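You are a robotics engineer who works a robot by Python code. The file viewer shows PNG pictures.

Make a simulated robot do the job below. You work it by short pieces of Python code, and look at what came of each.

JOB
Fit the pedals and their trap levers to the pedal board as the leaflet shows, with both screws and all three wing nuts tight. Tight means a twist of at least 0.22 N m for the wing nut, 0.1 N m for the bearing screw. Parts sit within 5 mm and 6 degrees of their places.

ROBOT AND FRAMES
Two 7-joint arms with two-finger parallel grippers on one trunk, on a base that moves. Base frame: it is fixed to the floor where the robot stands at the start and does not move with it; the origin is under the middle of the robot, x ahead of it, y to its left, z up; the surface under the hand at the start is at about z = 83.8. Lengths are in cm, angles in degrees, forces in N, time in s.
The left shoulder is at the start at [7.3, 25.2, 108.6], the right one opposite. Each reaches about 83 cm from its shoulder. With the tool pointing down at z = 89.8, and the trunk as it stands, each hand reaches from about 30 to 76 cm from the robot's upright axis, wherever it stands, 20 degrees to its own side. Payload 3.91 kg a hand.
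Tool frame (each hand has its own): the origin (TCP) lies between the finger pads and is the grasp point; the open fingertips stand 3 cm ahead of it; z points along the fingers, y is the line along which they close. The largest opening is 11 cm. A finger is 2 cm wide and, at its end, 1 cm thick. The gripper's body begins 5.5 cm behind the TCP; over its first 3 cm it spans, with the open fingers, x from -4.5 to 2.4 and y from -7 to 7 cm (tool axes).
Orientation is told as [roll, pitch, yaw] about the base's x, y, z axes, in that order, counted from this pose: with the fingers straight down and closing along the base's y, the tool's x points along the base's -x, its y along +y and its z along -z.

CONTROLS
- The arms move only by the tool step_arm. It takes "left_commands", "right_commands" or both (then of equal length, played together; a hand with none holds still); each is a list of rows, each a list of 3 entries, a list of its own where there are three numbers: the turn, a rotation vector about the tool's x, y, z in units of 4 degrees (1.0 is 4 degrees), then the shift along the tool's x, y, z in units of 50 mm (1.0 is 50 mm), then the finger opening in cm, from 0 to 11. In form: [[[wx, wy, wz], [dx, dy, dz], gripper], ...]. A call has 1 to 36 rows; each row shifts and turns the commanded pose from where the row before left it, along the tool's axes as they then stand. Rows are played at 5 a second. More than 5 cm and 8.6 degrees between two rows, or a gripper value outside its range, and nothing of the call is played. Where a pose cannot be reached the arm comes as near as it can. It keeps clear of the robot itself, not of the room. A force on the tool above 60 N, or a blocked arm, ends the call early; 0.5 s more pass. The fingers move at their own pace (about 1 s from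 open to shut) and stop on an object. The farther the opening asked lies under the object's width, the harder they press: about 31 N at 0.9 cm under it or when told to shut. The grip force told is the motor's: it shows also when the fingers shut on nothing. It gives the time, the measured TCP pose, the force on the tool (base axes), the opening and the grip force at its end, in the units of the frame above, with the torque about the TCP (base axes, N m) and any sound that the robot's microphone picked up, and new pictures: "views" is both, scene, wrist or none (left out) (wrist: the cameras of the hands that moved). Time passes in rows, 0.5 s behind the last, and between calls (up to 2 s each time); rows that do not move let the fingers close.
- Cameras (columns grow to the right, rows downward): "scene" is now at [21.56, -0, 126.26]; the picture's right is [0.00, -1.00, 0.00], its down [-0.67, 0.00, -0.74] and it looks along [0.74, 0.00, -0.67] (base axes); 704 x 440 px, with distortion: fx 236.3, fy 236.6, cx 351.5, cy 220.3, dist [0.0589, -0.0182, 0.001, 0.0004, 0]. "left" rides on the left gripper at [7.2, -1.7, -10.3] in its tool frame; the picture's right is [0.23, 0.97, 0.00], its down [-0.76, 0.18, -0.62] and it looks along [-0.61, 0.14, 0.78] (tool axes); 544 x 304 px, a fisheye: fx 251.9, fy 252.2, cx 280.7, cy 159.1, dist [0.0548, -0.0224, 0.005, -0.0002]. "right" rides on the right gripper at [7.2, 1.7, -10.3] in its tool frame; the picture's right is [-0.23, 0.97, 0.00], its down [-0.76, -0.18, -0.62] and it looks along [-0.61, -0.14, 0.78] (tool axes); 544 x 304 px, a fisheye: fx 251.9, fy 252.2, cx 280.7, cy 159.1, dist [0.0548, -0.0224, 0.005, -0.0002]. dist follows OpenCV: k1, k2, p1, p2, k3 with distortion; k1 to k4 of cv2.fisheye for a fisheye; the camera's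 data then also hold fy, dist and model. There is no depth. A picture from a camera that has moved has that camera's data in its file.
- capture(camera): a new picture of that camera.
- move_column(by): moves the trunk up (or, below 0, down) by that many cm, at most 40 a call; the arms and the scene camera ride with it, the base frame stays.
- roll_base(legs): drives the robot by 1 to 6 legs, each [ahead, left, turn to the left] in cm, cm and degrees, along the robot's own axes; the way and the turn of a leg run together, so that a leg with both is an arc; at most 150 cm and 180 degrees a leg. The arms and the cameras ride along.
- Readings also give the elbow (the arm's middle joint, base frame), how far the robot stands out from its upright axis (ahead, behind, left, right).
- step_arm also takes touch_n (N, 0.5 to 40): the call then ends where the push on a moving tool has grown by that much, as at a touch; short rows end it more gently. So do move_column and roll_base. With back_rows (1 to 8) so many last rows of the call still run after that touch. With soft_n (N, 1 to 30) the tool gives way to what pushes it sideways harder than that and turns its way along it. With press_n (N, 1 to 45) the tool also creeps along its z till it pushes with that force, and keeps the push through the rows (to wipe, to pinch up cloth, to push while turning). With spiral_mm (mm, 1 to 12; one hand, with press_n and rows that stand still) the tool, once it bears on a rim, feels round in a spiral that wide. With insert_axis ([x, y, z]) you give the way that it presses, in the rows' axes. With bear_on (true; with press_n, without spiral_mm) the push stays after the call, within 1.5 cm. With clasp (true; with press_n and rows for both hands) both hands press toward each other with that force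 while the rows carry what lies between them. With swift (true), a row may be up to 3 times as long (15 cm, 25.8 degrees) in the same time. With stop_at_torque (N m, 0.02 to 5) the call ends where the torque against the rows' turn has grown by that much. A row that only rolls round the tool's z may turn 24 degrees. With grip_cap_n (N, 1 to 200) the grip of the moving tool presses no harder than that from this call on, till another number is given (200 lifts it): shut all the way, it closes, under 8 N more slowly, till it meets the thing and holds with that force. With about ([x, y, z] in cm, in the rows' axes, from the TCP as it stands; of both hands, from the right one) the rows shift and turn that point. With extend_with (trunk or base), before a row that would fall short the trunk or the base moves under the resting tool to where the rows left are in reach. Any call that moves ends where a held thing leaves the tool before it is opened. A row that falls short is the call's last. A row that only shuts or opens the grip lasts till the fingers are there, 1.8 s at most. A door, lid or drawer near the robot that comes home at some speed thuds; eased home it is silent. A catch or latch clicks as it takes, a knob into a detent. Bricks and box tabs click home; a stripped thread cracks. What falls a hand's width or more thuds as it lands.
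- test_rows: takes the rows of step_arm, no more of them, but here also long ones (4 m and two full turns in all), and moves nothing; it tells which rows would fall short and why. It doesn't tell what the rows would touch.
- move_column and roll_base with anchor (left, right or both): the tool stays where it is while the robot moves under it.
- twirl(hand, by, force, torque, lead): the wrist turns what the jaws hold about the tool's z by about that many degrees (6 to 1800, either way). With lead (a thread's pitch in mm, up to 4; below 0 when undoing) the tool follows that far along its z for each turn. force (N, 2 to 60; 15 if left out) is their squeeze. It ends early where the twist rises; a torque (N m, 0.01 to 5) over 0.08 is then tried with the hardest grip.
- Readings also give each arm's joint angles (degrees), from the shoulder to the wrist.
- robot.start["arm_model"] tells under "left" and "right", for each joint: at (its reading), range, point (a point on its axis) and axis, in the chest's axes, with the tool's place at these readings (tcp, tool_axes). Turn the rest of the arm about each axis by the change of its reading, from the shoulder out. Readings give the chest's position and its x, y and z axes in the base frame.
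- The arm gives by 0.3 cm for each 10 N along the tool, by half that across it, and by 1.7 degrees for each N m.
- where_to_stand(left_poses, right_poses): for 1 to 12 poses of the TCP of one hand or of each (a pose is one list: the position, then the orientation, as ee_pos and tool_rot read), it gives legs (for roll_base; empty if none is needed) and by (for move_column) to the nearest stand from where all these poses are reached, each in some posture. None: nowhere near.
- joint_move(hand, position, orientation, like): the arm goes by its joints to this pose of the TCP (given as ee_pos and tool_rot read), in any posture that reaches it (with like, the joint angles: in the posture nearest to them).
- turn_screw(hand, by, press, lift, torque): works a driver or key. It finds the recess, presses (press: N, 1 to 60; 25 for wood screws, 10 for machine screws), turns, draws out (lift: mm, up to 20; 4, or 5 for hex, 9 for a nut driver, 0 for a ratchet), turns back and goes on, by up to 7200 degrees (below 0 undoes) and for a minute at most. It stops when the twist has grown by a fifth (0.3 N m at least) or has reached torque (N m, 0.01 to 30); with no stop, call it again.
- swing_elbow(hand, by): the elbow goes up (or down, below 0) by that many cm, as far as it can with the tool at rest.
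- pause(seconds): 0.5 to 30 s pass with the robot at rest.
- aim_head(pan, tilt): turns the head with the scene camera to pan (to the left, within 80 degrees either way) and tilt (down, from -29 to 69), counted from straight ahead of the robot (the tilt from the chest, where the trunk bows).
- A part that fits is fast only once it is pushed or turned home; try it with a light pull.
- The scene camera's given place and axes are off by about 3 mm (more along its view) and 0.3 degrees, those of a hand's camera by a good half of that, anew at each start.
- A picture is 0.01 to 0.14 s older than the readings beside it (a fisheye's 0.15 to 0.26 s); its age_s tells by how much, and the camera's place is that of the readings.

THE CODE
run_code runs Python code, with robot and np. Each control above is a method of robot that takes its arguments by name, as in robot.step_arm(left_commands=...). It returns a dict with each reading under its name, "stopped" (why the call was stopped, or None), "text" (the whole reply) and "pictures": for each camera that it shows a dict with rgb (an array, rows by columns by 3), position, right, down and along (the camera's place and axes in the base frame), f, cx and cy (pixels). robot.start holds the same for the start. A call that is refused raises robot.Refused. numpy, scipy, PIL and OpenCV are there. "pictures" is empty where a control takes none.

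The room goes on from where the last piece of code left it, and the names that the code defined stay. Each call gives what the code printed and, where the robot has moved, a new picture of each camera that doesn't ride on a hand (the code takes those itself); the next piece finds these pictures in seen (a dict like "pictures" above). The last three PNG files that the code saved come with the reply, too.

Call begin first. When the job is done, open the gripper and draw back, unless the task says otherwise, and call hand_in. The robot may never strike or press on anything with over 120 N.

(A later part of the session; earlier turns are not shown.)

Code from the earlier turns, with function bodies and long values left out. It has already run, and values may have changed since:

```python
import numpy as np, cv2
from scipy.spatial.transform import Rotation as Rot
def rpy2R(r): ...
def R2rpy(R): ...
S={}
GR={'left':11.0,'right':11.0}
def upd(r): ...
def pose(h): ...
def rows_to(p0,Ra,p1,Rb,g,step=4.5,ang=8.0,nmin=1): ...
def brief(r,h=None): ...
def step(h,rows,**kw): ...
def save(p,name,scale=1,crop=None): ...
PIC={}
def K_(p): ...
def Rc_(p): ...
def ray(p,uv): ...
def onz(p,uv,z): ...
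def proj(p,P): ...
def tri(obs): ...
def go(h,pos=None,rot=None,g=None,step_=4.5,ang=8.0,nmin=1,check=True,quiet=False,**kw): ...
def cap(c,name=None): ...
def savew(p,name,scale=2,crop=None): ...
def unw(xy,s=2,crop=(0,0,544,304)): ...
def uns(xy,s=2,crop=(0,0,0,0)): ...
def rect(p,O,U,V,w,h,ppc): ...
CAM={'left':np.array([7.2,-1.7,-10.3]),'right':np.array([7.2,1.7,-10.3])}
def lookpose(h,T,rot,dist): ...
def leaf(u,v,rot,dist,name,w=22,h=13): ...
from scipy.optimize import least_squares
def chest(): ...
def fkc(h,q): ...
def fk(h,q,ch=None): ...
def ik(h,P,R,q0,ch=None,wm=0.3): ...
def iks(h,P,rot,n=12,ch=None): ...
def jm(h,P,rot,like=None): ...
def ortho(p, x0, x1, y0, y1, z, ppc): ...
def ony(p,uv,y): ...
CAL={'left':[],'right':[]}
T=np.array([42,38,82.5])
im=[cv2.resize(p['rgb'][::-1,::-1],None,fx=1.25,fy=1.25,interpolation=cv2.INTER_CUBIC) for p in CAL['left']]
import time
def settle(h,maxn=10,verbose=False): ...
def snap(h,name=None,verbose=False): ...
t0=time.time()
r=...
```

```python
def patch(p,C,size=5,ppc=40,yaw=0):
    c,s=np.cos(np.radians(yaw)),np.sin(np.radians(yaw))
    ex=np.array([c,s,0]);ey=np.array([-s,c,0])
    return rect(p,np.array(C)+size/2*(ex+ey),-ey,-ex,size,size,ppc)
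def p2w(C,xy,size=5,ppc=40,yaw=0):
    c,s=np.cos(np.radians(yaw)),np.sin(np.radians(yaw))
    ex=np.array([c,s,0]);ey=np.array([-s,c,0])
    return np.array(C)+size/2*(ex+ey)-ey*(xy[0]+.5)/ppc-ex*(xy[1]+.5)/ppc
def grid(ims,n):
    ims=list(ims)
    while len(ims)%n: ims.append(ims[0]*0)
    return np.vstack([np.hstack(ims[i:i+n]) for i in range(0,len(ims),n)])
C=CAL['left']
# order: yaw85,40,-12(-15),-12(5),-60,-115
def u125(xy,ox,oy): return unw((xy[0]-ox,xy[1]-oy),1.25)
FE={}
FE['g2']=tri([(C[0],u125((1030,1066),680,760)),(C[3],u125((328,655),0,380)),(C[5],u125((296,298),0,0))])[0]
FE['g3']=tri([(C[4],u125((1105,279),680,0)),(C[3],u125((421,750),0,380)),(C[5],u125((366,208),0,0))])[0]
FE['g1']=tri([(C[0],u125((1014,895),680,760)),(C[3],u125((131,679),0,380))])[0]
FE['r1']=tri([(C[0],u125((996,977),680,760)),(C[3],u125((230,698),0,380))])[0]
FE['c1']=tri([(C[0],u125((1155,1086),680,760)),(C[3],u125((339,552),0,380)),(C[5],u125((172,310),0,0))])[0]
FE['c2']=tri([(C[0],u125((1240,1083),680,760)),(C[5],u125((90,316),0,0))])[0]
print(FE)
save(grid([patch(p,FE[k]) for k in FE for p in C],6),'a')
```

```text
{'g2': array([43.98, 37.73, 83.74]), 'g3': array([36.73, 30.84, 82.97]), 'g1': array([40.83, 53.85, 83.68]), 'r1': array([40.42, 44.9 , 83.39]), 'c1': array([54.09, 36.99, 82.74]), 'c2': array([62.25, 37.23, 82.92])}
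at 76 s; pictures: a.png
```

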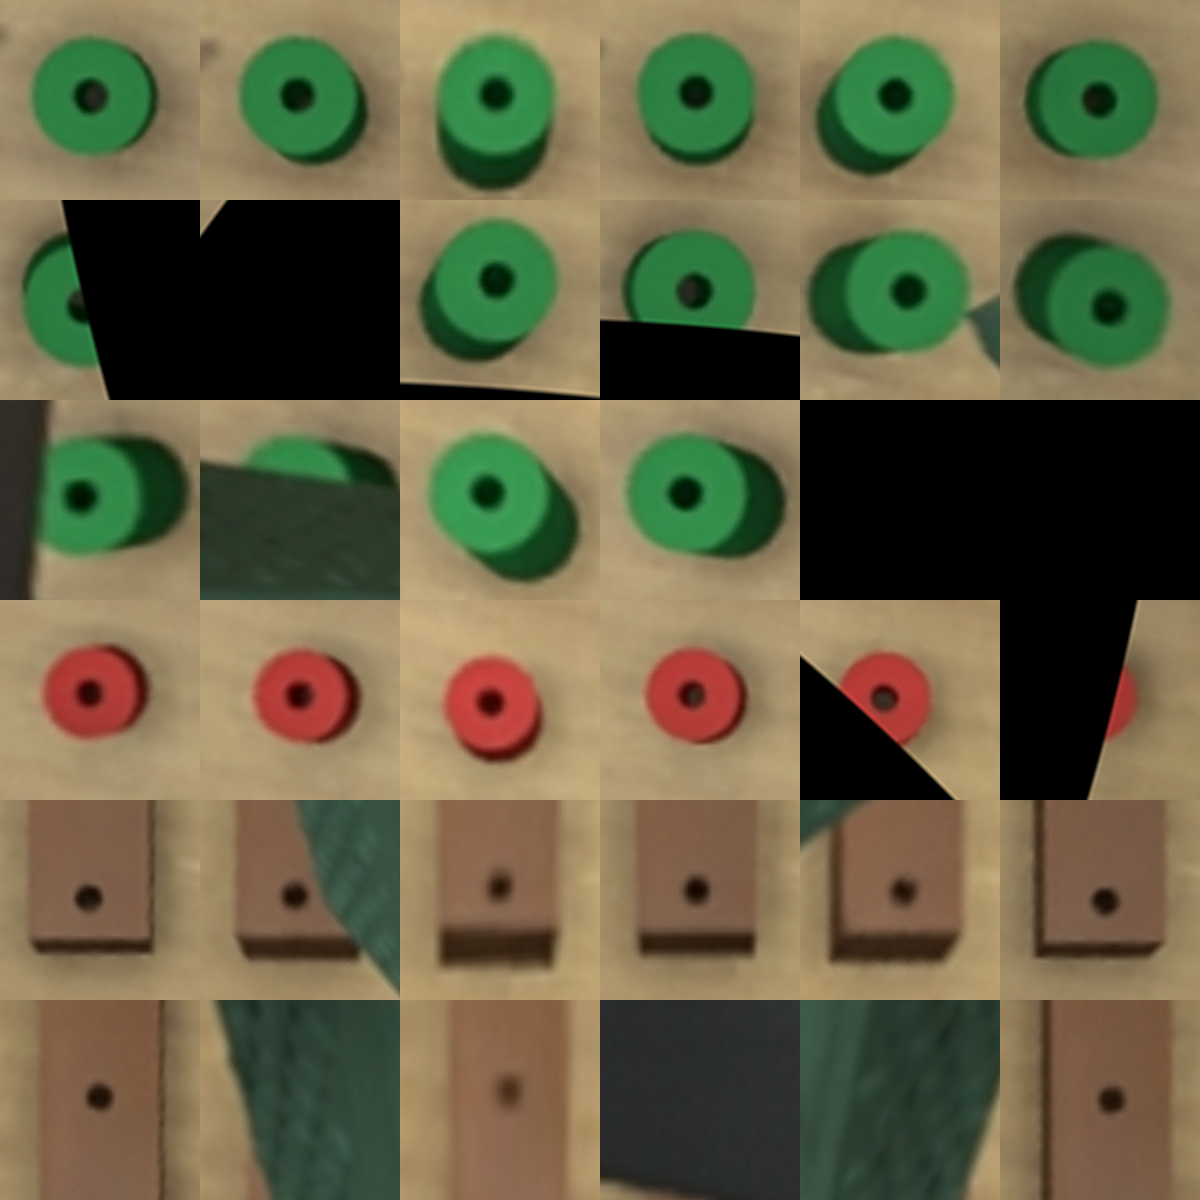

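```python
from scipy import ndimage as ndi
def hole(p,C,guess=None,size=3,ppc=40,rmax=0.75):
    im=patch(p,C,size,ppc).astype(float).max(axis=2)
    n=im.shape[0]; yy,xx=np.mgrid[:n,:n]
    sm=ndi.gaussian_filter(im,5)
    g=(n/2,n/2) if guess is None else guess
    m=np.hypot(xx-g[0],yy-g[1])<0.6*ppc
    j=np.argmin(np.where(m,sm,1e9)); cy,cx=divmod(j,n)
    for it in range(3):
        rr=np.hypot(xx-cx,yy-cy)
        bg=np.median(im[(rr>rmax*ppc*0.85)&(rr<rmax*ppc*1.1)]); lo=np.percentile(im[rr<0.25*ppc],50)
        w=np.clip((bg-im)/(bg-lo+1e-6),0,1); w=np.clip((w-0.3)/0.3,0,1)*(rr<rmax*ppc*0.85)
        cx=(w*xx).sum()/w.sum(); cy=(w*yy).sum()/w.sum()
    W=p2w(C,(cx,cy),size,ppc)
    return proj(p,W),2*np.sqrt(w.sum()/np.pi)/ppc,W
vis={'g2':[0,1,2,3,4,5],'g3':[2,4,5],'g1':[0,2,3],'r1':[0,1,2,3,4],'c1':[0,1,2,3,4,5],'c2':[0,2,5]}
OBS={'left':[],'right':[]}
for k in vis:
    for i in vis[k]:
        uv,d,W=hole(C[i],FE[k]); OBS['left'].append((k,C[i],uv))
def corr(p,x,src='cam'):
    q=dict(p); h=p['h']
    Rc=Rc_(p); o=np.array(p['position'])
    if src=='tcp':
        P,R=p['tcp']; o=P+R@CAM[h]; Rc=R@RCT[h]
    q['position']=o+Rc@x[:3]; Rn=Rc@Rot.from_rotvec(np.radians(x[3:6])).as_matrix()
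    q['right'],q['down'],q['along']=Rn.T
    return q
RCT={}
def meanrot(Rs): return Rot.from_matrix(np.array(Rs)).mean().as_matrix()
RCT['left']=meanrot([p['tcp'][1].T@Rc_(p) for p in C]); print(RCT['left'].round(4))
print([np.degrees(Rot.from_matrix(RCT['left'].T@p['tcp'][1].T@Rc_(p)).as_rotvec()) for p in C])
def ba(obs,FE,src='cam',fit=True):
    ks=sorted({o[0] for o in obs})
    def f(x):
        X={k:x[6+3*i:9+3*i] for i,k in enumerate(ks)}
        r=[proj(corr(p,x[:6],src),X[k])-uv for k,p,uv in obs]
        pr=x[:6]/np.array([.2,.2,.2,.2,.2,.2])*(0.5 if fit else 1000)
        return np.r_[np.ravel(r),pr]
    s=least_squares(f,np.r_[np.zeros(6),np.ravel([FE[k] for k in ks])],loss='soft_l1')
    res=s.fun[:-6].reshape(-1,2)
    return s.x[:6],{k:s.x[6+3*i:9+3*i] for i,k in enumerate(ks)},res
for src in['cam','tcp']:
    for fit in[False,True]:
        x,X,res=ba(OBS['left'],FE,src,fit); print(src,fit,x,np.sqrt((res**2).mean())); print(X)
```

```text
[[ 0.23 -0.76 -0.61]
 [ 0.97  0.18  0.14]
 [ 0.   -0.62  0.78]]
[array([-0.08, -0.04, -0.01]), array([-0.02, -0.02,  0.14]), array([ 0.1 , -0.04,  0.13]), array([-0.05,  0.1 , -0.06]), array([ 0.03,  0.01, -0.06]), array([ 0.03, -0.  , -0.14])]
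cam False [ 0. -0. -0.  0.  0.  0.] 0.4562969379435871
{'c1': array([53.86, 37.07, 83.27]), 'c2': array([61.87, 37.11, 83.42]), 'g1': array([40.93, 54.07, 83.88]), 'g2': array([44.06, 37.84, 83.86]), 'g3': array([36.83, 31.25, 83.92]), 'r1': array([40.57, 45.27, 82.91])}
cam True [ 0.   -0.12 -0.04  0.02  0.05  0.03] 0.3249194984172545
{'c1': array([54.03, 37.06, 82.88]), 'c2': array([62.26, 37.07, 82.94]), 'g1': array([40.87, 54.2 , 83.65]), 'g2': array([44.07, 37.84, 83.52]), 'g3': array([36.8 , 31.2 , 83.62]), 'r1': array([40.52, 45.35, 82.63])}
tcp False [ 0. -0. -0.  0.  0.  0.] 0.6836102720099838
{'c1': array([53.77, 36.96, 83.53]), 'c2': array([61.72, 37.02, 83.72]), 'g1': array([40.99, 53.91, 83.97]), 'g2': array([44.04, 37.72, 84.08]), 'g3': array([36.85, 31.14, 84.07]), 'r1': array([40.55, 45.1 , 83.15])}
tcp True [ 0.06 -0.09 -0.22  0.19 -0.07 -0.11] 0.4463716765568582
{'c1': array([54.22, 36.92, 82.72]), 'c2': array([62.63, 36.95, 82.76]), 'g1': array([40.88, 54.19, 83.52]), 'g2': array([44.11, 37.7 , 83.37]), 'g3': array([36.74, 30.97, 83.52]), 'r1': array([40.47, 45.26, 82.54])}
at 76 s; pictures: none, as the robot has not moved
```

```python
SAMP={'left':[],'right':[]}
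def sample(h):
    p=robot.capture(camera=h)['pictures'][h]; p['tcp']=pose(h); p['h']=h
    P,R=p['tcp']; SAMP[h].append((R.T@(p['position']-P),R.T@Rc_(p))); return p
for p in C: SAMP['left'].append((p['tcp'][1].T@(p['position']-p['tcp'][0]),p['tcp'][1].T@Rc_(p)))
go('left',[44,36,98],[0,0,0],quiet=True)
np.set_printoptions(precision=3)
for d in [(0,0,0),(0,1,0),(0,1,0),(0,-2,0),(-1,0,0),(1,0,0),(0,0,-1),(0,0,1),(0,.2,0),(0,.2,0),(0,-.4,0)]:
    step('left',[[[0,0,0],[x/5 for x in d],11]]); settle('left'); p=sample('left')
    print(d,S['left_ee_pos'],S['left_tool_rot'],p['position'],R2rpy(Rc_(p)@RCT['left'].T),fk('left',S['left_joint angles'])[0],S['chest position'])
```

```text
(0, 0, 0) [44.1, 35.89, 97.76] [-0.2, 0.0, -0.1] [ 36.88  34.33 108.  ] [ 0.044  0.073 -0.057] [44.145 35.855 97.712] [5.52, -0.01, 110.41]
(0, 1, 0) [44.18, 36.82, 97.93] [-0.2, 0.0, -0.1] [ 36.93  35.23 108.03] [-0.054  0.095 -0.112] [44.144 36.791 97.818] [5.61, 0.02, 109.76]
(0, 1, 0) [44.03, 37.74, 97.77] [-0.2, 0.0, -0.1] [ 36.9   36.15 108.16] [-0.064  0.119 -0.121] [44.119 37.785 97.862] [5.61, 0.02, 109.76]
(0, -2, 0) [43.96, 35.81, 97.86] [-0.2, 0.0, -0.1] [ 36.68  34.22 108.06] [-0.175  0.041 -0.043] [43.99  35.85  97.848] [5.61, 0.02, 109.76]
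(-1, 0, 0) [45.09, 35.78, 97.8] [-0.2, 0.0, -0.1] [ 37.72  34.2  108.04] [-0.028  0.084 -0.139] [45.057 35.819 97.775] [5.61, 0.02, 109.76]
(1, 0, 0) [44.17, 35.75, 97.78] [-0.2, 0.0, -0.1] [ 36.79  34.25 108.02] [-0.057  0.08  -0.143] [44.155 35.899 97.832] [5.61, 0.02, 109.76]
(0, 0, -1) [44.13, 35.82, 98.77] [-0.2, 0.0, -0.1] [ 36.73  34.14 109.07] [-0.013  0.143  0.025] [44.059 35.842 98.864] [5.61, 0.02, 109.76]
(0, 0, 1) [44.09, 35.9, 97.7] [-0.2, 0.0, -0.1] [ 36.74  34.34 108.02] [-0.088  0.112 -0.127] [44.051 35.899 97.712] [5.61, 0.02, 109.76]
(0, 0.2, 0) [44.12, 36.12, 97.83] [-0.2, 0.0, -0.1] [ 36.82  34.63 108.12] [-0.074 -0.026 -0.191] [44.123 36.091 97.838] [5.61, 0.02, 109.76]
(0, 0.2, 0) [44.06, 36.2, 97.9] [-0.2, 0.0, -0.1] [ 36.89  34.72 108.14] [-0.054  0.016 -0.191] [44.173 36.304 97.845] [5.61, 0.02, 109.76]
(0, -0.4, 0) [44.1, 35.94, 97.83] [-0.2, 0.1, -0.1] [ 36.82  34.44 108.04] [-0.005  0.089 -0.061] [44.109 35.987 97.824] [5.61, 0.02, 109.76]
at 103 s; pictures: scene
```

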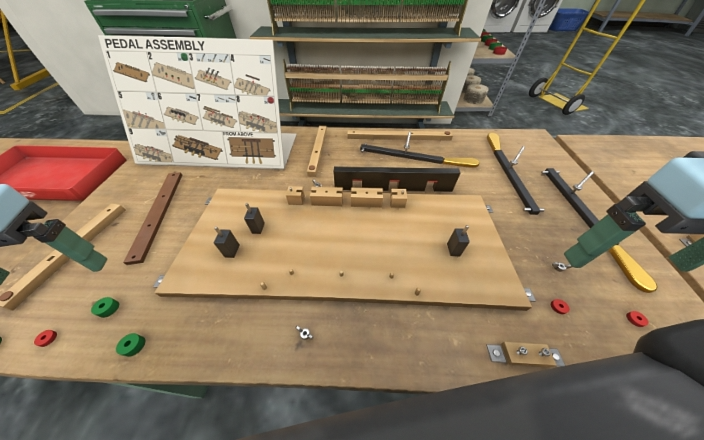

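```python
def camoff(h):
    return np.mean([s[0] for s in SAMP[h]],axis=0), meanrot([s[1] for s in SAMP[h]])
print(camoff('left'))
def snap(h,name=None,verbose=False):
    settle(h,verbose=verbose); p=sample(h); p['q']=list(S[h+'_joint angles']); p['ch']=chest(); p['w']=S[h+'_grip_width']
    if name: PIC[name]=p
    return p
def views(h,lst,zmin=96):
    out=[]
    for T,rot,d in lst:
        P=lookpose(h,T,rot,d); P[2]=max(P[2],zmin)
        r=go(h,P,rot,quiet=True)
        if r is None: continue
        out.append(snap(h)); print(S[h+'_ee_pos'],S[h+'_tool_rot'],S[h+'_joint angles'])
    return out
def showv(ps,name='a',s=1.25):
    save(grid([cv2.resize(p['rgb'][::-1,::-1],None,fx=s,fy=s,interpolation=cv2.INTER_CUBIC) for p in ps],2),name)
VL=views('left',[((53,19,87),[0,0,-60],22),((44,4,84),[0,0,-12],22),((43,0,84),[0,-10,-102],24),((63,3,86),[0,-5,-12],21),((62,-2,86),[0,-10,-102],22),((61,-10,86),[0,-15,-40],21)],97)
showv(VL)
```

```text
(array([  7.276,  -1.623, -10.239]), array([[ 0.228, -0.762, -0.607],
       [ 0.974,  0.177,  0.143],
       [-0.001, -0.623,  0.782]]))
[53.61, 17.99, 97.75] [0.2, 0.1, -59.7] [128.7, 36.5, -86.8, 95.5, 97.0, -97.5, -0.2]
[45.09, 3.54, 96.97] [-0.1, 0.0, -12.2] [129.8, 20.1, -87.5, 104.1, 99.6, -93.2, 72.2]
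[43.12, 1.55, 96.9] [-0.4, -10.0, -102.0] [123.1, 21.8, -80.2, 108.0, 98.2, -89.9, -14.9]
[63.78, 2.83, 97.11] [0.0, -5.3, -11.9] [126.8, 5.0, -88.0, 55.7, 90.4, -91.4, 38.9]
[62.03, -1.29, 97.0] [-0.1, -9.9, -101.9] [125.2, 1.4, -83.1, 50.5, 96.8, -92.3, -51.8]
[60.11, -9.57, 96.93] [0.2, -15.1, -40.1] [125.7, -4.3, -85.4, 59.2, 86.0, -82.4, 23.8]
at 128 s; pictures: scene, a.png
```

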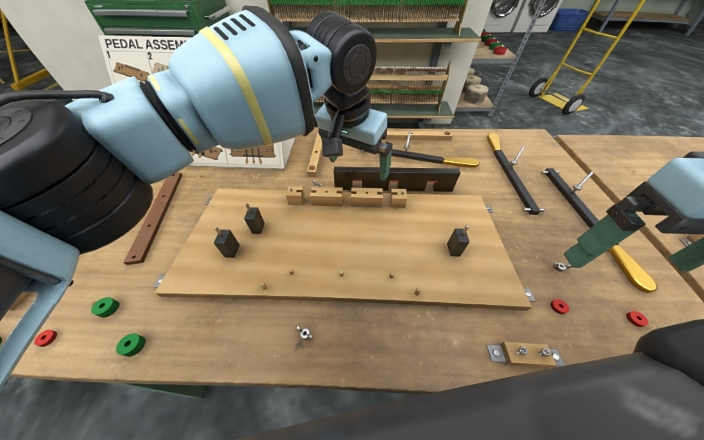

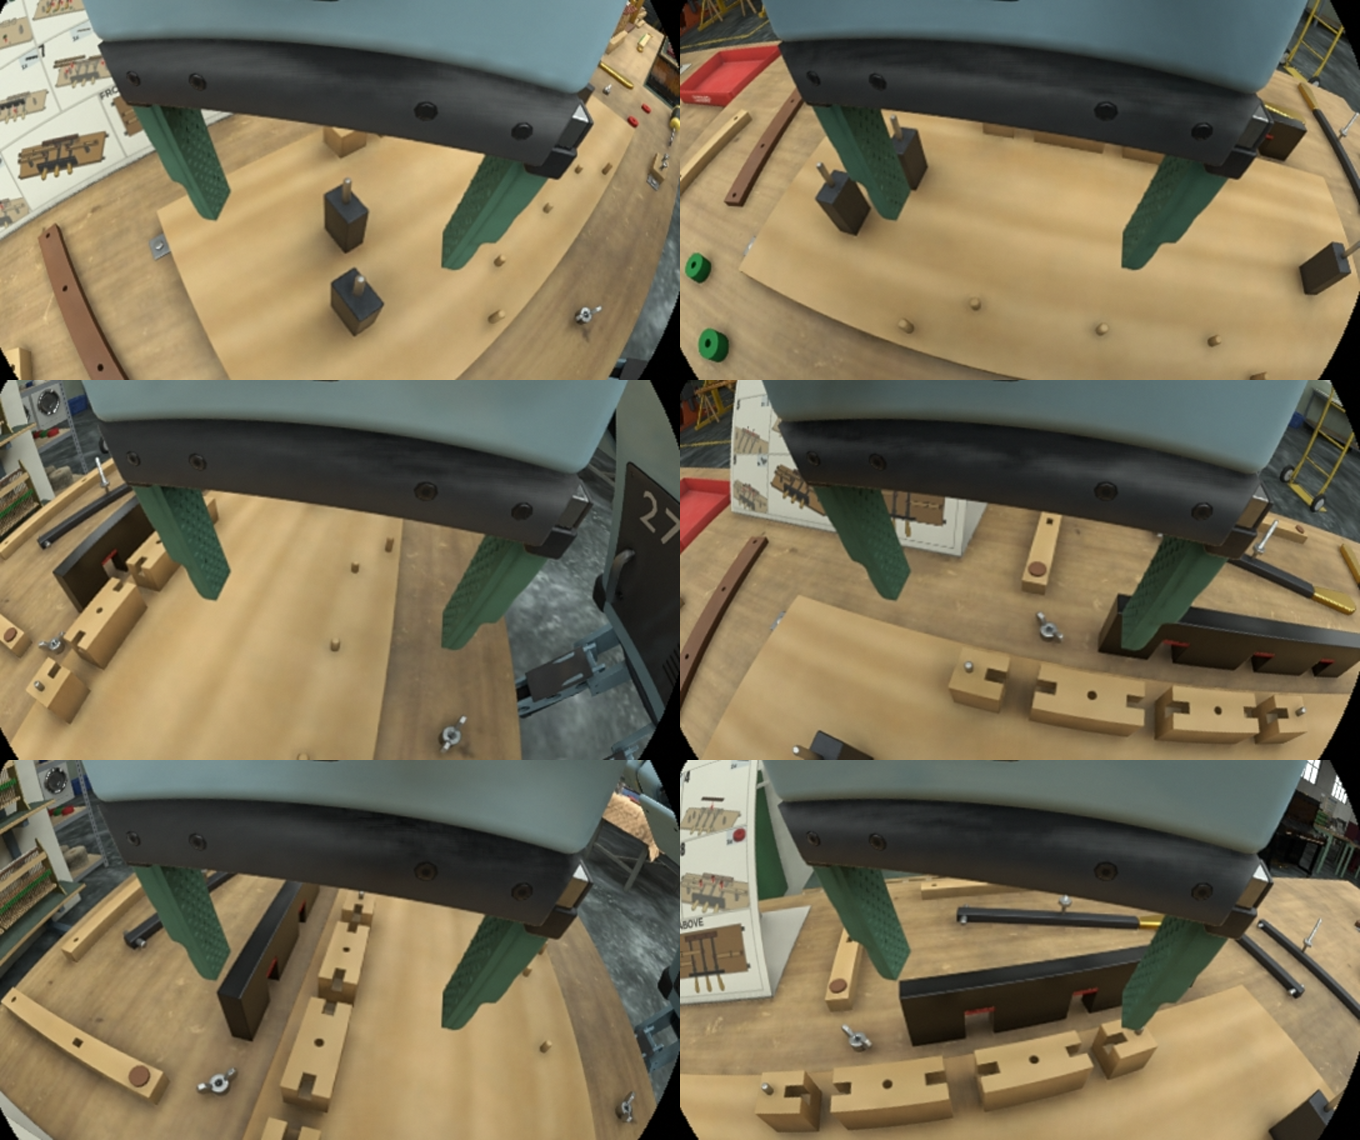

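```python
go('left',[50,20,102],[0,0,-12],quiet=True); go('left',[45,38,102],[0,0,-12],quiet=True)
VR=views('right',[((31,-46,82.5),[0,-5,-12],24),((31,-45,82.5),[0,0,-100],25),((31,-45,82.5),[0,0,-190],25),((44,-25,86),[0,0,-100],22),((41,-10,84),[0,0,-12],22),((43,-4,84),[0,-5,45],23),((59,-13,86),[0,-5,-12],21),((61,-6,86),[0,-5,45],21)],97)
showv(VR)
```

```text
[31.04, -45.47, 96.91] [-0.1, -4.5, -12.2] [143.6, 103.2, -94.2, 134.0, -84.2, 103.3, -136.3]
[31.0, -45.35, 96.79] [0.1, 0.3, -100.2] [134.8, 100.8, -86.4, 131.1, -80.3, 104.3, -48.4]
[30.44, -45.19, 96.89] [-0.1, 0.1, 170.4] [127.8, 101.4, -78.7, 132.0, -78.8, 103.9, 41.5]
[43.97, -26.1, 97.13] [0.0, -0.1, -100.2] [125.2, 57.5, -80.8, 119.6, -81.5, 100.2, -16.8]
[42.24, -10.36, 97.03] [0.0, 0.1, -11.9] [121.8, 32.0, -79.0, 117.0, -83.5, 99.9, -82.1]
[43.02, -4.1, 96.82] [0.0, -4.8, 44.8] [120.0, 22.7, -77.5, 112.7, -89.0, 98.1, -135.1]
[59.5, -13.14, 96.9] [0.1, -5.2, -11.7] [121.5, 24.4, -80.0, 81.0, -95.4, 98.5, -112.6]
[61.58, -5.28, 97.49] [0.2, -4.8, 45.0] [122.4, 12.1, -79.7, 66.2, -93.2, 95.9, -171.0]
at 163 s; pictures: scene, a.png
```

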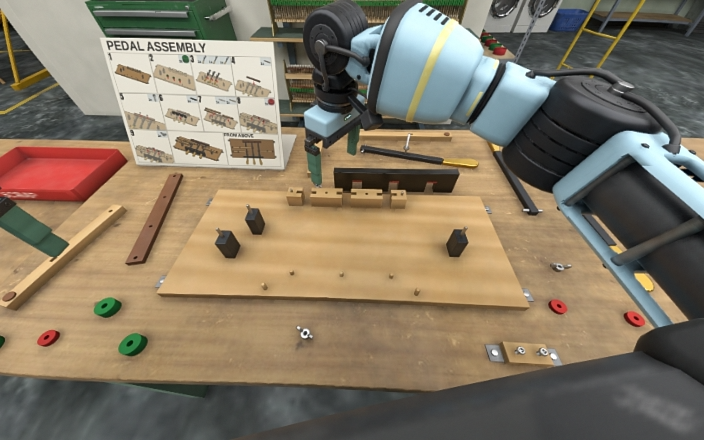

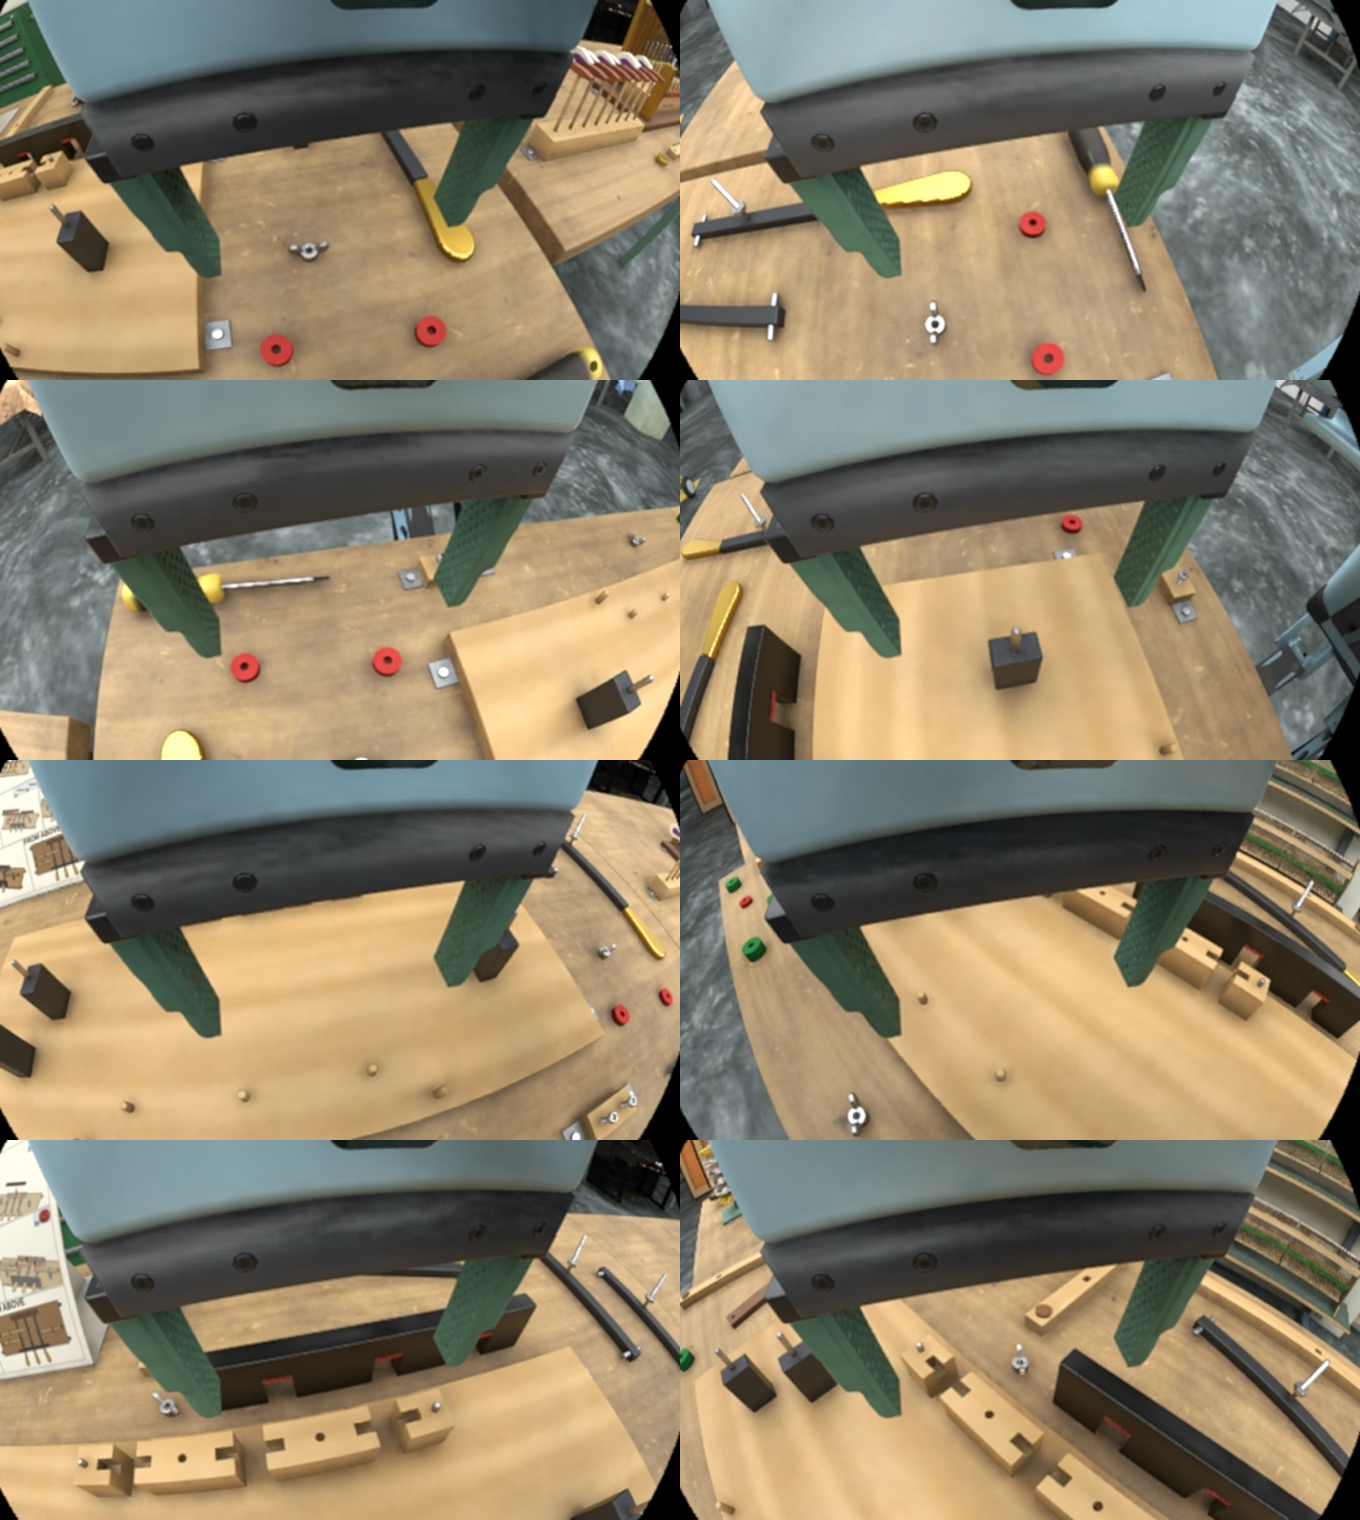

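```python
def g125(ps,i,xy): 
    return (ps[i],u125(xy,680*(i%2),380*(i//2)))
def T3(*a):
    X,e=tri(list(a)); print(X,np.abs(e).max()); return X
FE['r2']=T3(g125(VR,0,(276,349)),g125(VR,1,(1048,358)),g125(VR,2,(387,660)))
FE['r3']=T3(g125(VR,0,(431,330)),g125(VR,1,(1033,223)),g125(VR,2,(244,666)))
FE['w2']=T3(g125(VR,0,(309,250)),g125(VR,1,(935,323)))
FE['h1']=T3(g125(VR,6,(182,1458)),g125(VR,7,(989,1414)),g125(VL,3,(1092,695)),g125(VL,4,(319,1042)),g125(VL,5,(887,1084)))
FE['h2']=T3(g125(VR,6,(320,1437)),g125(VR,7,(1098,1505)),g125(VL,3,(1218,710)),g125(VL,4,(346,950)),g125(VL,5,(1034,1059)))
FE['w1']=T3(g125(VR,5,(856,1115)),g125(VL,2,(451,737)),g125(VL,0,(586,314)))
FE['w3']=T3(g125(VR,7,(1020,1362)),g125(VL,3,(1048,630)),g125(VL,4,(219,1083)))
FE['p1']=T3(g125(VR,4,(127,1106)),g125(VR,5,(922,997)),g125(VL,1,(975,302)),g125(VL,0,(501,259)))
FE['p2']=T3(g125(VR,4,(243,1095)),g125(VR,5,(1000,1074)),g125(VL,1,(1102,328)),g125(VL,2,(336,644)))
FE['p3']=T3(g125(VR,4,(373,1069)),g125(VL,1,(1215,340)),g125(VL,2,(356,566)))
FE['d1']=T3(g125(VL,1,(902,323)),g125(VL,0,(502,313)))
FE['d2']=T3(g125(VR,4,(443,1090)),g125(VR,3,(1172,749)),g125(VL,2,(390,541)))
FE['k1']=T3(g125(VR,6,(80,1461)),g125(VL,3,(968,665)),g125(VL,5,(765,1086)))
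FE['k2']=T3(g125(VR,6,(438,1405)),g125(VL,3,(1302,711)),g125(VR,5,(1262,983)))
FE['t1']=T3(g125(VL,0,(361,278)),g125(VL,1,(821,165)))
FE['t2']=T3(g125(VL,0,(347,181)),g125(VL,1,(893,116)),g125(VR,4,(15,962)),g125(VR,7,(780,1335)))
FE['t3']=T3(g125(VR,0,(53,207)),g125(VR,3,(1017,631)),g125(VR,2,(651,678)))
ALLV=VL+VR
def inview(p,X,m=12):
    u,v=proj(p,X); Q=(np.array(X)-p['position'])@Rc_(p)
    return Q[2]>0 and m<u<544-m and m<v<150
ims=[];idx=[]
for k in ['r2','r3','h1','h2','w1','w2','w3']:
    row=[(i,patch(p,FE[k],4,35)) for i,p in enumerate(ALLV) if inview(p,FE[k])][:9]
    for i,im in row: cv2.putText(im,f'{k}:{i}',(2,14),0,.5,(0,0,255),1)
    ims+= [r[1] for r in row]+[np.zeros((140,140,3),np.uint8)]*(9-len(row))
save(grid(ims,9),'a')
```

```text
[ 30.277 -40.083  82.06 ] 4.3
[ 26.164 -51.424  82.025] 3.7
[ 37.012 -46.003  82.366] 2.4
[62.164 -2.907 86.712] 3.2
[ 60.172 -12.386  86.533] 3.1
[33.037  3.997 82.616] 1.9
[69.827 -0.991 82.473] 2.2
[44.042  5.856 84.159] 2.7
[42.007 -3.455 83.845] 2.9
[ 39.899 -12.779  84.029] 2.7
[41.988 10.891 85.677] 0.1
[ 35.935 -15.872  85.287] 3.7
[64.076  5.451 87.251] 2.2
[ 58.356 -20.879  86.888] 2.4
[51.253 17.647 91.43 ] 0.0
[56.355 13.    91.265] 2.2
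[ 43.731 -26.495  91.306] 6.8
at 163 s; pictures: a.png
```

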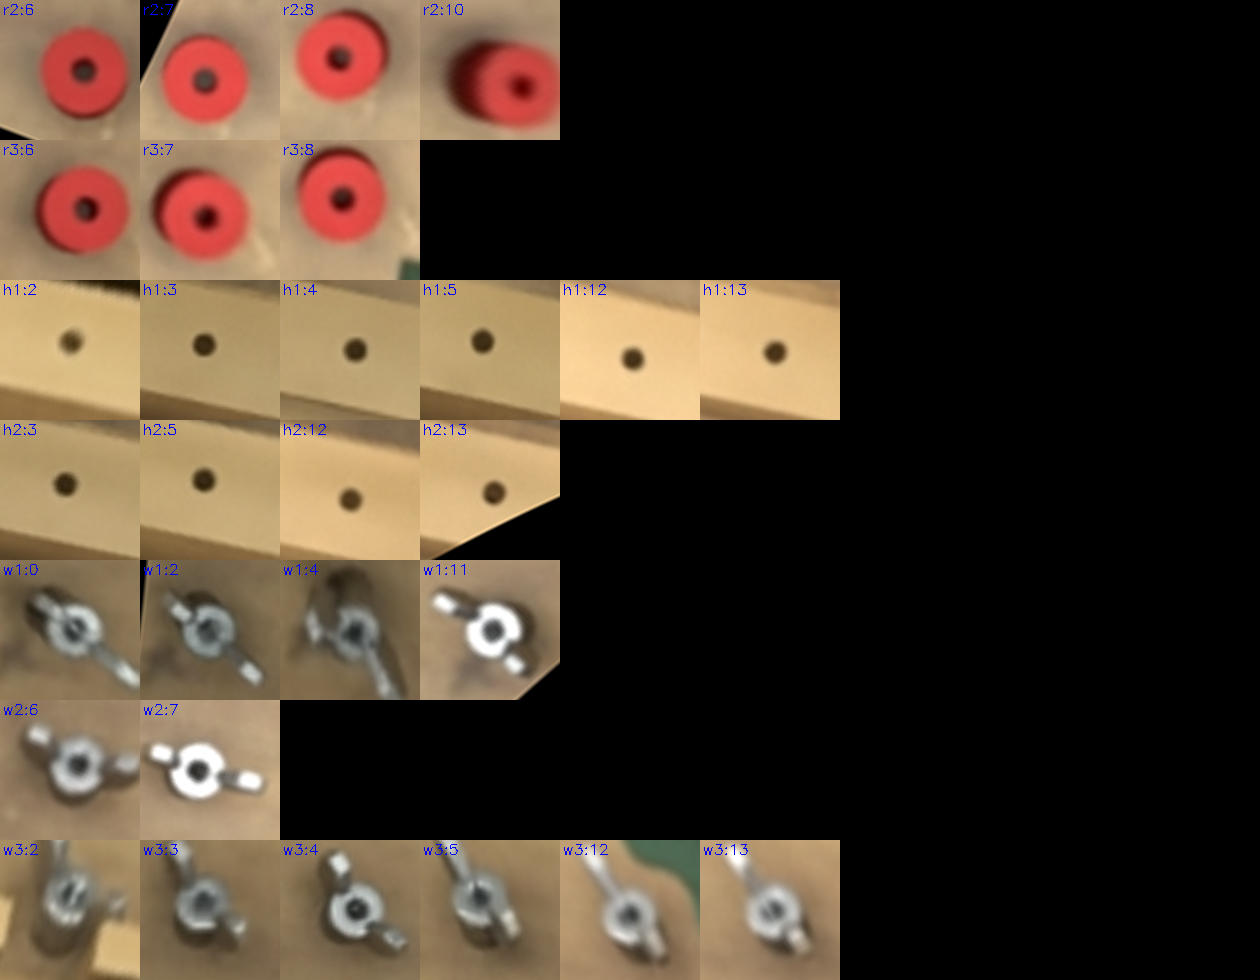

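```python
OB=list(OBS['left'])
vis2={'r2':[6,7,8,10],'r3':[6,7,8],'h1':[2,3,4,5,12,13],'h2':[3,4,5,12,13],'w1':[2,11],'w2':[6,7],'w3':[3,4,5,12,13]}
for k in vis2:
    for i in vis2[k]:
        rm=0.62 if k[0]=='w' else 0.75
        uv,d,W=hole(ALLV[i],FE[k],rmax=rm); OB.append((k,ALLV[i],uv))
MAN={'p1':[g125(VR,4,(127,1106)),g125(VR,5,(922,997)),g125(VL,1,(975,302)),g125(VL,0,(501,259))],
'p2':[g125(VR,4,(243,1095)),g125(VR,5,(1000,1074)),g125(VL,1,(1102,328)),g125(VL,2,(336,644))],
'p3':[g125(VR,4,(373,1069)),g125(VL,1,(1215,340)),g125(VL,2,(356,566))],
'b4':[g125(VR,0,(217,334)),g125(VR,2,(443,672))],
'k1':[g125(VR,6,(80,1461)),g125(VL,3,(968,665)),g125(VL,5,(765,1086))],
'k2':[g125(VR,6,(438,1405)),g125(VL,3,(1302,711)),g125(VR,5,(1262,983))],
't2':[g125(VL,0,(347,181)),g125(VL,1,(893,116)),g125(VR,4,(15,962)),g125(VR,7,(780,1335))],
't3':[g125(VR,0,(53,207)),g125(VR,3,(1017,631)),g125(VR,2,(651,678))]}
FE['b4']=T3(*MAN['b4'])
OBM=[(k,p,uv) for k in MAN for p,uv in MAN[k]]
def fused(p):
    # mean of the camera's own pose and that by way of the TCP reading
    h=p['h']; off,Rt=camoff(h); P,R=p['tcp']
    o=0.6*np.array(p['position'])+0.4*(P+R@off); Rc=meanrot([Rc_(p),Rc_(p),R@Rt]); return o,Rc
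def setcam(p,o,Rc):
    q=dict(p); q['position']=o; q['right'],q['down'],q['along']=Rc.T; return q
def ba2(obs,wts,FE):
    ks=sorted({o[0] for o in obs}); pics=[]
    for o in obs:
        if not any(o[1] is q for q in pics): pics.append(o[1])
    pi=[[i for i,q in enumerate(pics) if q is o[1]][0] for o in obs]; base=[fused(p) for p in pics]
    nk=len(ks); ki=[ks.index(o[0]) for o in obs]; UV=np.array([o[2] for o in obs]); pi=np.array(pi); ki=np.array(ki)
    def f(x):
        X=x[12:12+3*nk].reshape(-1,3); D=x[12+3*nk:].reshape(-1,6); r=np.zeros_like(UV)
        for i,p in enumerate(pics):
            e=x[:6] if p['h']=='left' else x[6:12]; o,Rc=base[i]
            q=setcam(p,o+Rc@e[:3]+D[i,:3],Rc@Rot.from_rotvec(np.radians(e[3:]+D[i,3:])).as_matrix())
            m=pi==i; r[m]=proj(q,X[ki[m]])-UV[m]
        return np.r_[(r/np.array(wts)[:,None]).ravel(),x[:12]/0.2,(D/np.array([.05,.05,.05,.07,.07,.07])).ravel()]
    s=least_squares(f,np.r_[np.zeros(12),np.ravel([FE[k] for k in ks]),np.zeros(6*len(pics))],loss='soft_l1',f_scale=2)
    cov=np.linalg.inv(s.jac.T@s.jac); sd=np.sqrt(np.diag(cov))
    res=s.fun[:2*len(obs)].reshape(-1,2)*np.array(wts)[:,None]
    return s.x[:12],sd[:12],{k:s.x[12+3*i:15+3*i] for i,k in enumerate(ks)},res,s.x[12+3*nk:].reshape(-1,6)
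x,sd,X,res,D=ba2(OB+OBM,[0.25]*len(OB)+[0.7]*len(OBM),FE)
print(x,sd,np.sqrt((res[:len(OB)]**2).mean()),np.sqrt((res[len(OB):]**2).mean()),D.std(0))
for k in X: print(k,X[k])
print(camoff('right'))
```

```text
[ 33.528 -36.01   81.47 ] 3.5
[ 0.006 -0.184 -0.124 -0.047 -0.188  0.119  0.49   0.091  0.031  0.085 -0.246 -0.065] [0.044 0.089 0.094 0.094 0.096 0.091 0.066 0.099 0.101 0.139 0.126 0.095] 0.09775291577171978 0.45425992719357616 [0.053 0.025 0.03  0.03  0.047 0.017]
b4 [ 33.495 -35.98   81.417]
c1 [54.137 36.932 82.717]
c2 [62.514 36.905 82.682]
g1 [40.938 54.328 83.347]
g2 [44.095 37.759 83.346]
g3 [36.72 31.07 83.43]
h1 [62.093 -2.752 86.843]
h2 [ 60.043 -12.092  86.801]
k1 [63.902  5.359 87.491]
k2 [ 58.241 -20.452  87.169]
p1 [43.971  5.991 84.324]
p2 [41.907 -3.238 84.178]
p3 [ 39.816 -12.627  84.151]
r1 [40.525 45.325 82.484]
r2 [ 30.433 -40.098  81.889]
r3 [ 26.326 -51.564  81.922]
t2 [56.35  13.086 91.304]
t3 [ 43.804 -26.521  91.221]
w1 [33.026  4.249 82.721]
w2 [ 37.509 -45.957  81.978]
w3 [69.644 -0.872 82.768]
(array([  7.277,   1.68 , -10.263]), array([[-0.227, -0.761, -0.607],
       [ 0.974, -0.178, -0.141],
       [-0.   , -0.623,  0.782]]))
at 163 s; pictures: none, as the robot has not moved
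```

```python
def est(h,p=None):
    # fused TCP pose: reading, camera data, joints
    P,R=pose(h); p=p or sample(h); off,Rt=camoff(h)
    R2=Rc_(p)@Rt.T; Rm=meanrot([R,R2]); P2=np.array(p['position'])-Rm@off
    return (P+P2)/2,Rm
def down(h,dz,g=None,touch=3,per=0.25,**kw):
    P,R=pose(h); n=int(np.ceil(abs(dz)/per)); d=R.T@np.array([0,0,-dz/n])
    g=GR[h] if g is None else g; GR[h]=g
    r=step(h,[[[0,0,0],list(map(float,d/5)),g]]*n,touch_n=touch,**kw); brief(r,h); return r
def rel(h,d,g=None,**kw):
    P,R=pose(h); return go(h,P+np.array(d,float),R,g,**kw)
go('right',[50,-10,96],[0,0,-12],g=0,quiet=True)
go('right',[50,-10,88.5],[0,0,-12],quiet=True); PIC['rc']=snap('right')
r=down('right',3.5); r=robot.pause(seconds=1); upd(r); brief(r,'right'); print(est('right')[0]); PIC['rt']=snap('right')
rel('right',[0,0,9],quiet=True)
go('right',[43,-45,97],[0,0,-12],quiet=True); go('right',[43,-45,87],[0,0,-12],quiet=True)
r=down('right',3.5); r=robot.pause(seconds=1); upd(r); brief(r,'right'); print(est('right')[0]); PIC['rt2']=snap('right')
rel('right',[0,0,12],quiet=True)
savew(PIC['rt'],'a',2.5)
```

```text
t=169.7 stopped=stopped in row 9 (right hand): the force on the tool changed by as much as was asked; the commanded pose now lies on the row's line, as far along as the tool got
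 right: pos [49.85, -10.38, 86.7] rot [-0.1, 0.1, -11.8] F [0.9, -0.9, -0.5] M [-0.02, -0.02, 0.0] w 0.0 gf 24.4
t=170.7 stopped=None
 right: pos [49.86, -10.38, 86.7] rot [-0.1, 0.1, -11.8] F [0.6, -0.1, -0.8] M [0.0, 0.01, 0.0] w 0.0 gf 24.4
[ 49.806 -10.242  86.758]
t=178.1 stopped=stopped in row 9 (right hand): the force on the tool changed by as much as was asked; the commanded pose now lies on the row's line, as far along as the tool got
 right: pos [42.81, -44.86, 85.02] rot [0.1, 0.3, -12.1] F [-0.2, 0.1, -0.1] M [0.0, -0.04, -0.01] w 0.0 gf 24.0
t=179.1 stopped=None
 right: pos [42.81, -44.86, 85.02] rot [0.1, 0.4, -12.1] F [-0.6, 0.6, 0.1] M [0.02, -0.01, 0.02] w 0.0 gf 24.7
[ 42.824 -44.855  85.046]
at 181 s; pictures: scene, a.png
```

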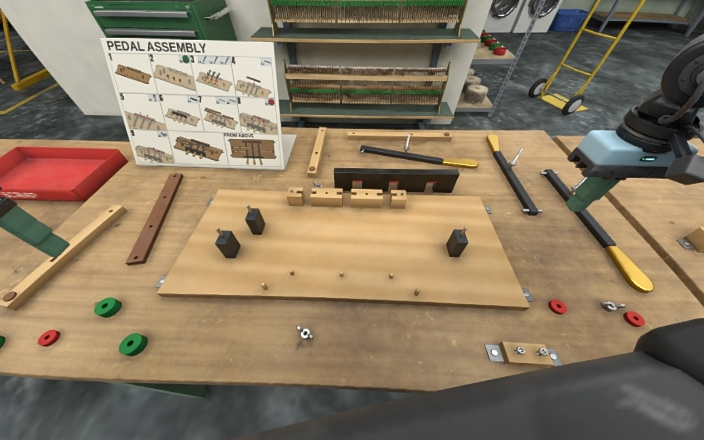

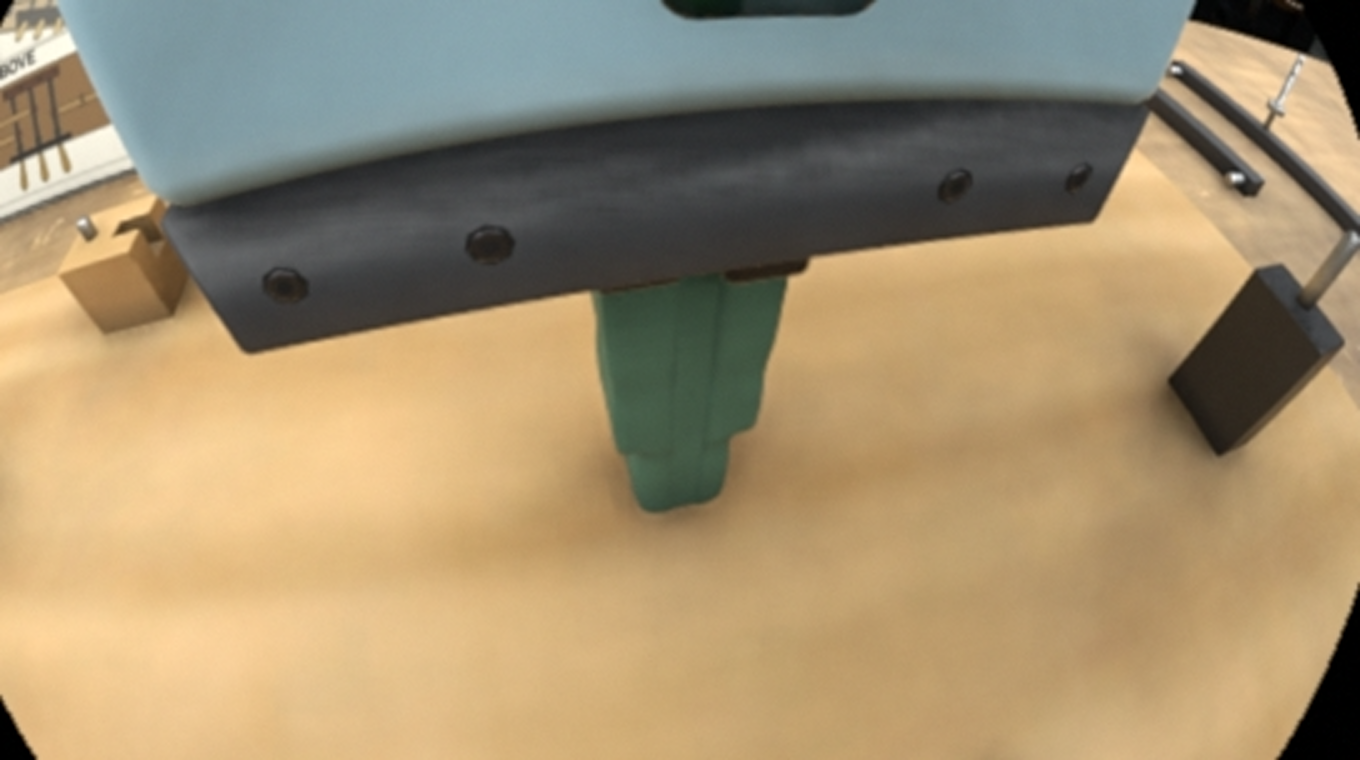

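```python
go('left',[48,43,96],[0,0,-12],g=0,quiet=True)
go('left',[48,43,87],[0,0,-12],quiet=True); PIC['lc']=snap('left')
r=down('left',3.5); r=robot.pause(seconds=1); upd(r); brief(r,'left'); print(est('left')[0]); PIC['lt']=snap('left')
rel('left',[0,0,12],quiet=True)
go('left',[50,-2,97],[0,0,-12],quiet=True); go('left',[50,-2,88.5],[0,0,-12],quiet=True)
r=down('left',3.5); r=robot.pause(seconds=1); upd(r); brief(r,'left'); print(est('left')[0]); PIC['lt2']=snap('left')
rel('left',[0,0,10],quiet=True)
savew(PIC['lt2'],'a',2.5)
```

```text
t=187.2 stopped=stopped in row 10 (left hand): the force on the tool changed by as much as was asked; the commanded pose now lies on the row's line, as far along as the tool got
 left: pos [48.12, 43.01, 84.99] rot [-0.1, 0.1, -12.1] F [0.6, -0.5, 0.4] M [0.01, -0.02, -0.03] w 0.0 gf 22.7
t=188.2 stopped=None
 left: pos [48.12, 43.03, 84.99] rot [-0.1, 0.1, -12.1] F [0.6, 0.4, 0.0] M [0.0, 0.03, 0.02] w 0.0 gf 22.1
[48.125 43.022 85.   ]
t=196.5 stopped=stopped in row 10 (left hand): the force on the tool changed by as much as was asked; the commanded pose now lies on the row's line, as far along as the tool got
 left: pos [50.01, -1.72, 86.84] rot [-0.1, 0.0, -12.0] F [0.6, -0.7, 2.1] M [0.01, -0.05, -0.02] w 0.0 gf 22.0
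t=197.5 stopped=None
 left: pos [50.02, -1.72, 86.84] rot [-0.1, 0.0, -12.0] F [0.1, 0.7, 0.8] M [0.0, -0.02, 0.01] w 0.0 gf 22.6
[50.004 -1.654 86.808]
at 200 s; pictures: scene, a.png
```

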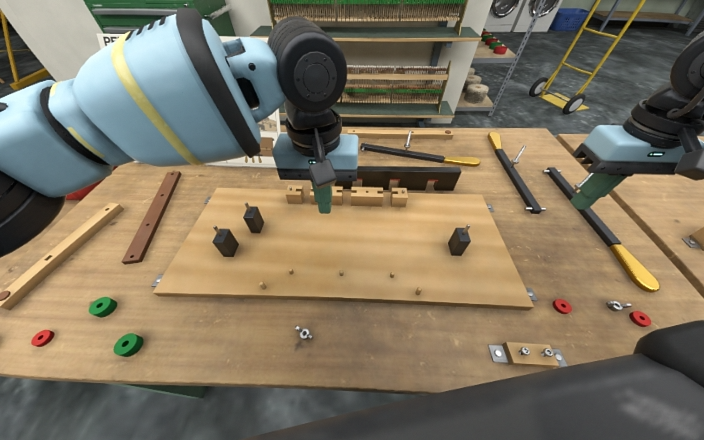

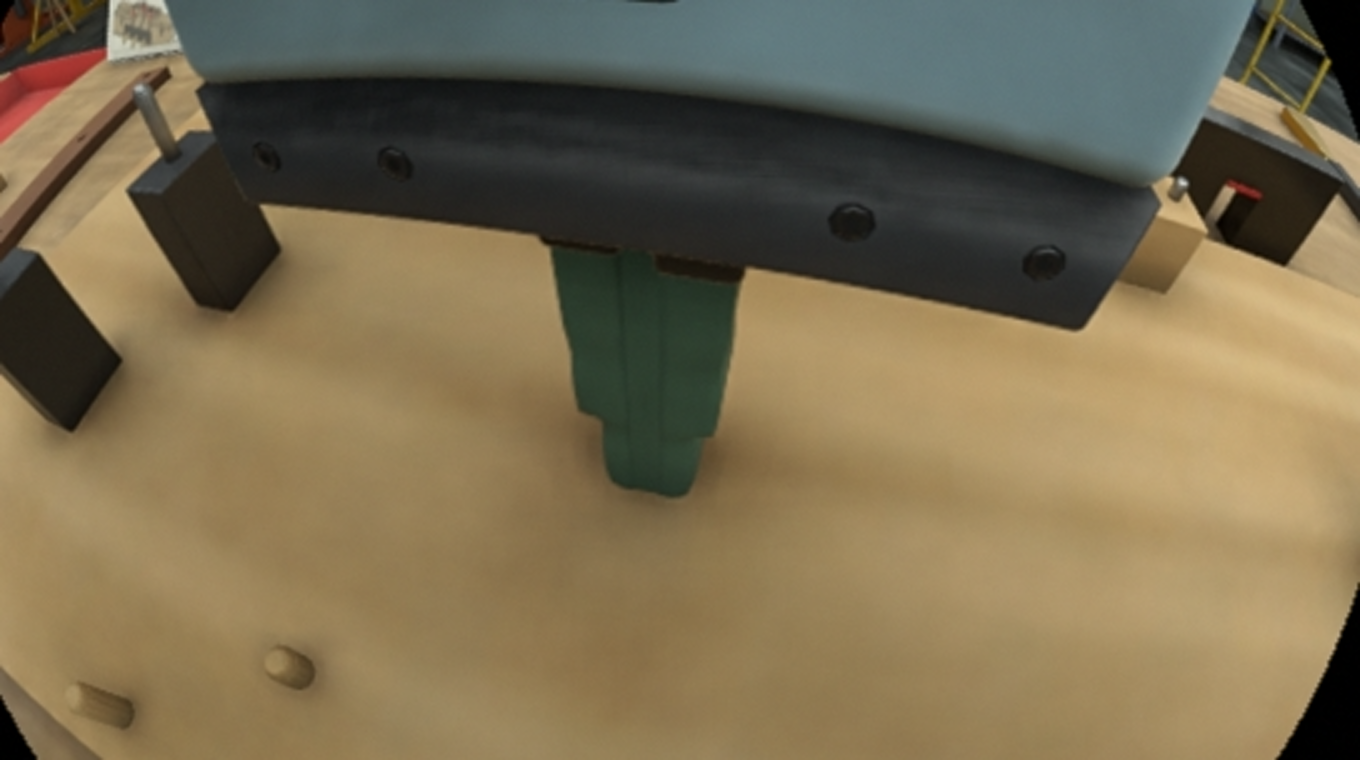

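```python
showv([PIC['rc'],PIC['rt'],PIC['rt2'],snap('right','r3')],'a')
for k in ['rc','rt','rt2']:
    p=PIC[k]; print(k,p['q'],fk('right',p['q'],p['ch'])[2][[3,5]],p['ch'][0])
save(seen['scene'],'b',6,(520,250,680,380))
```

```text
rc [112.3, 28.2, -82.4, 100.8, -96.3, 95.0, -96.4] [[ 37.631 -38.164 105.191]
 [ 50.011  -9.987 107.541]] [  5.42   0.14 110.14]
rt [110.6, 28.5, -83.3, 101.2, -97.9, 93.6, -96.3] [[ 37.428 -38.319 104.253]
 [ 49.768 -10.068 105.765]] [  5.42   0.14 110.14]
rt2 [102.9, 81.2, -79.8, 111.4, -94.8, 84.6, -137.7] [[ 14.936 -57.665 107.248]
 [ 42.842 -44.881 103.99 ]] [  5.41  -0.03 110.16]
at 201 s; pictures: scene, a.png, b.png
```

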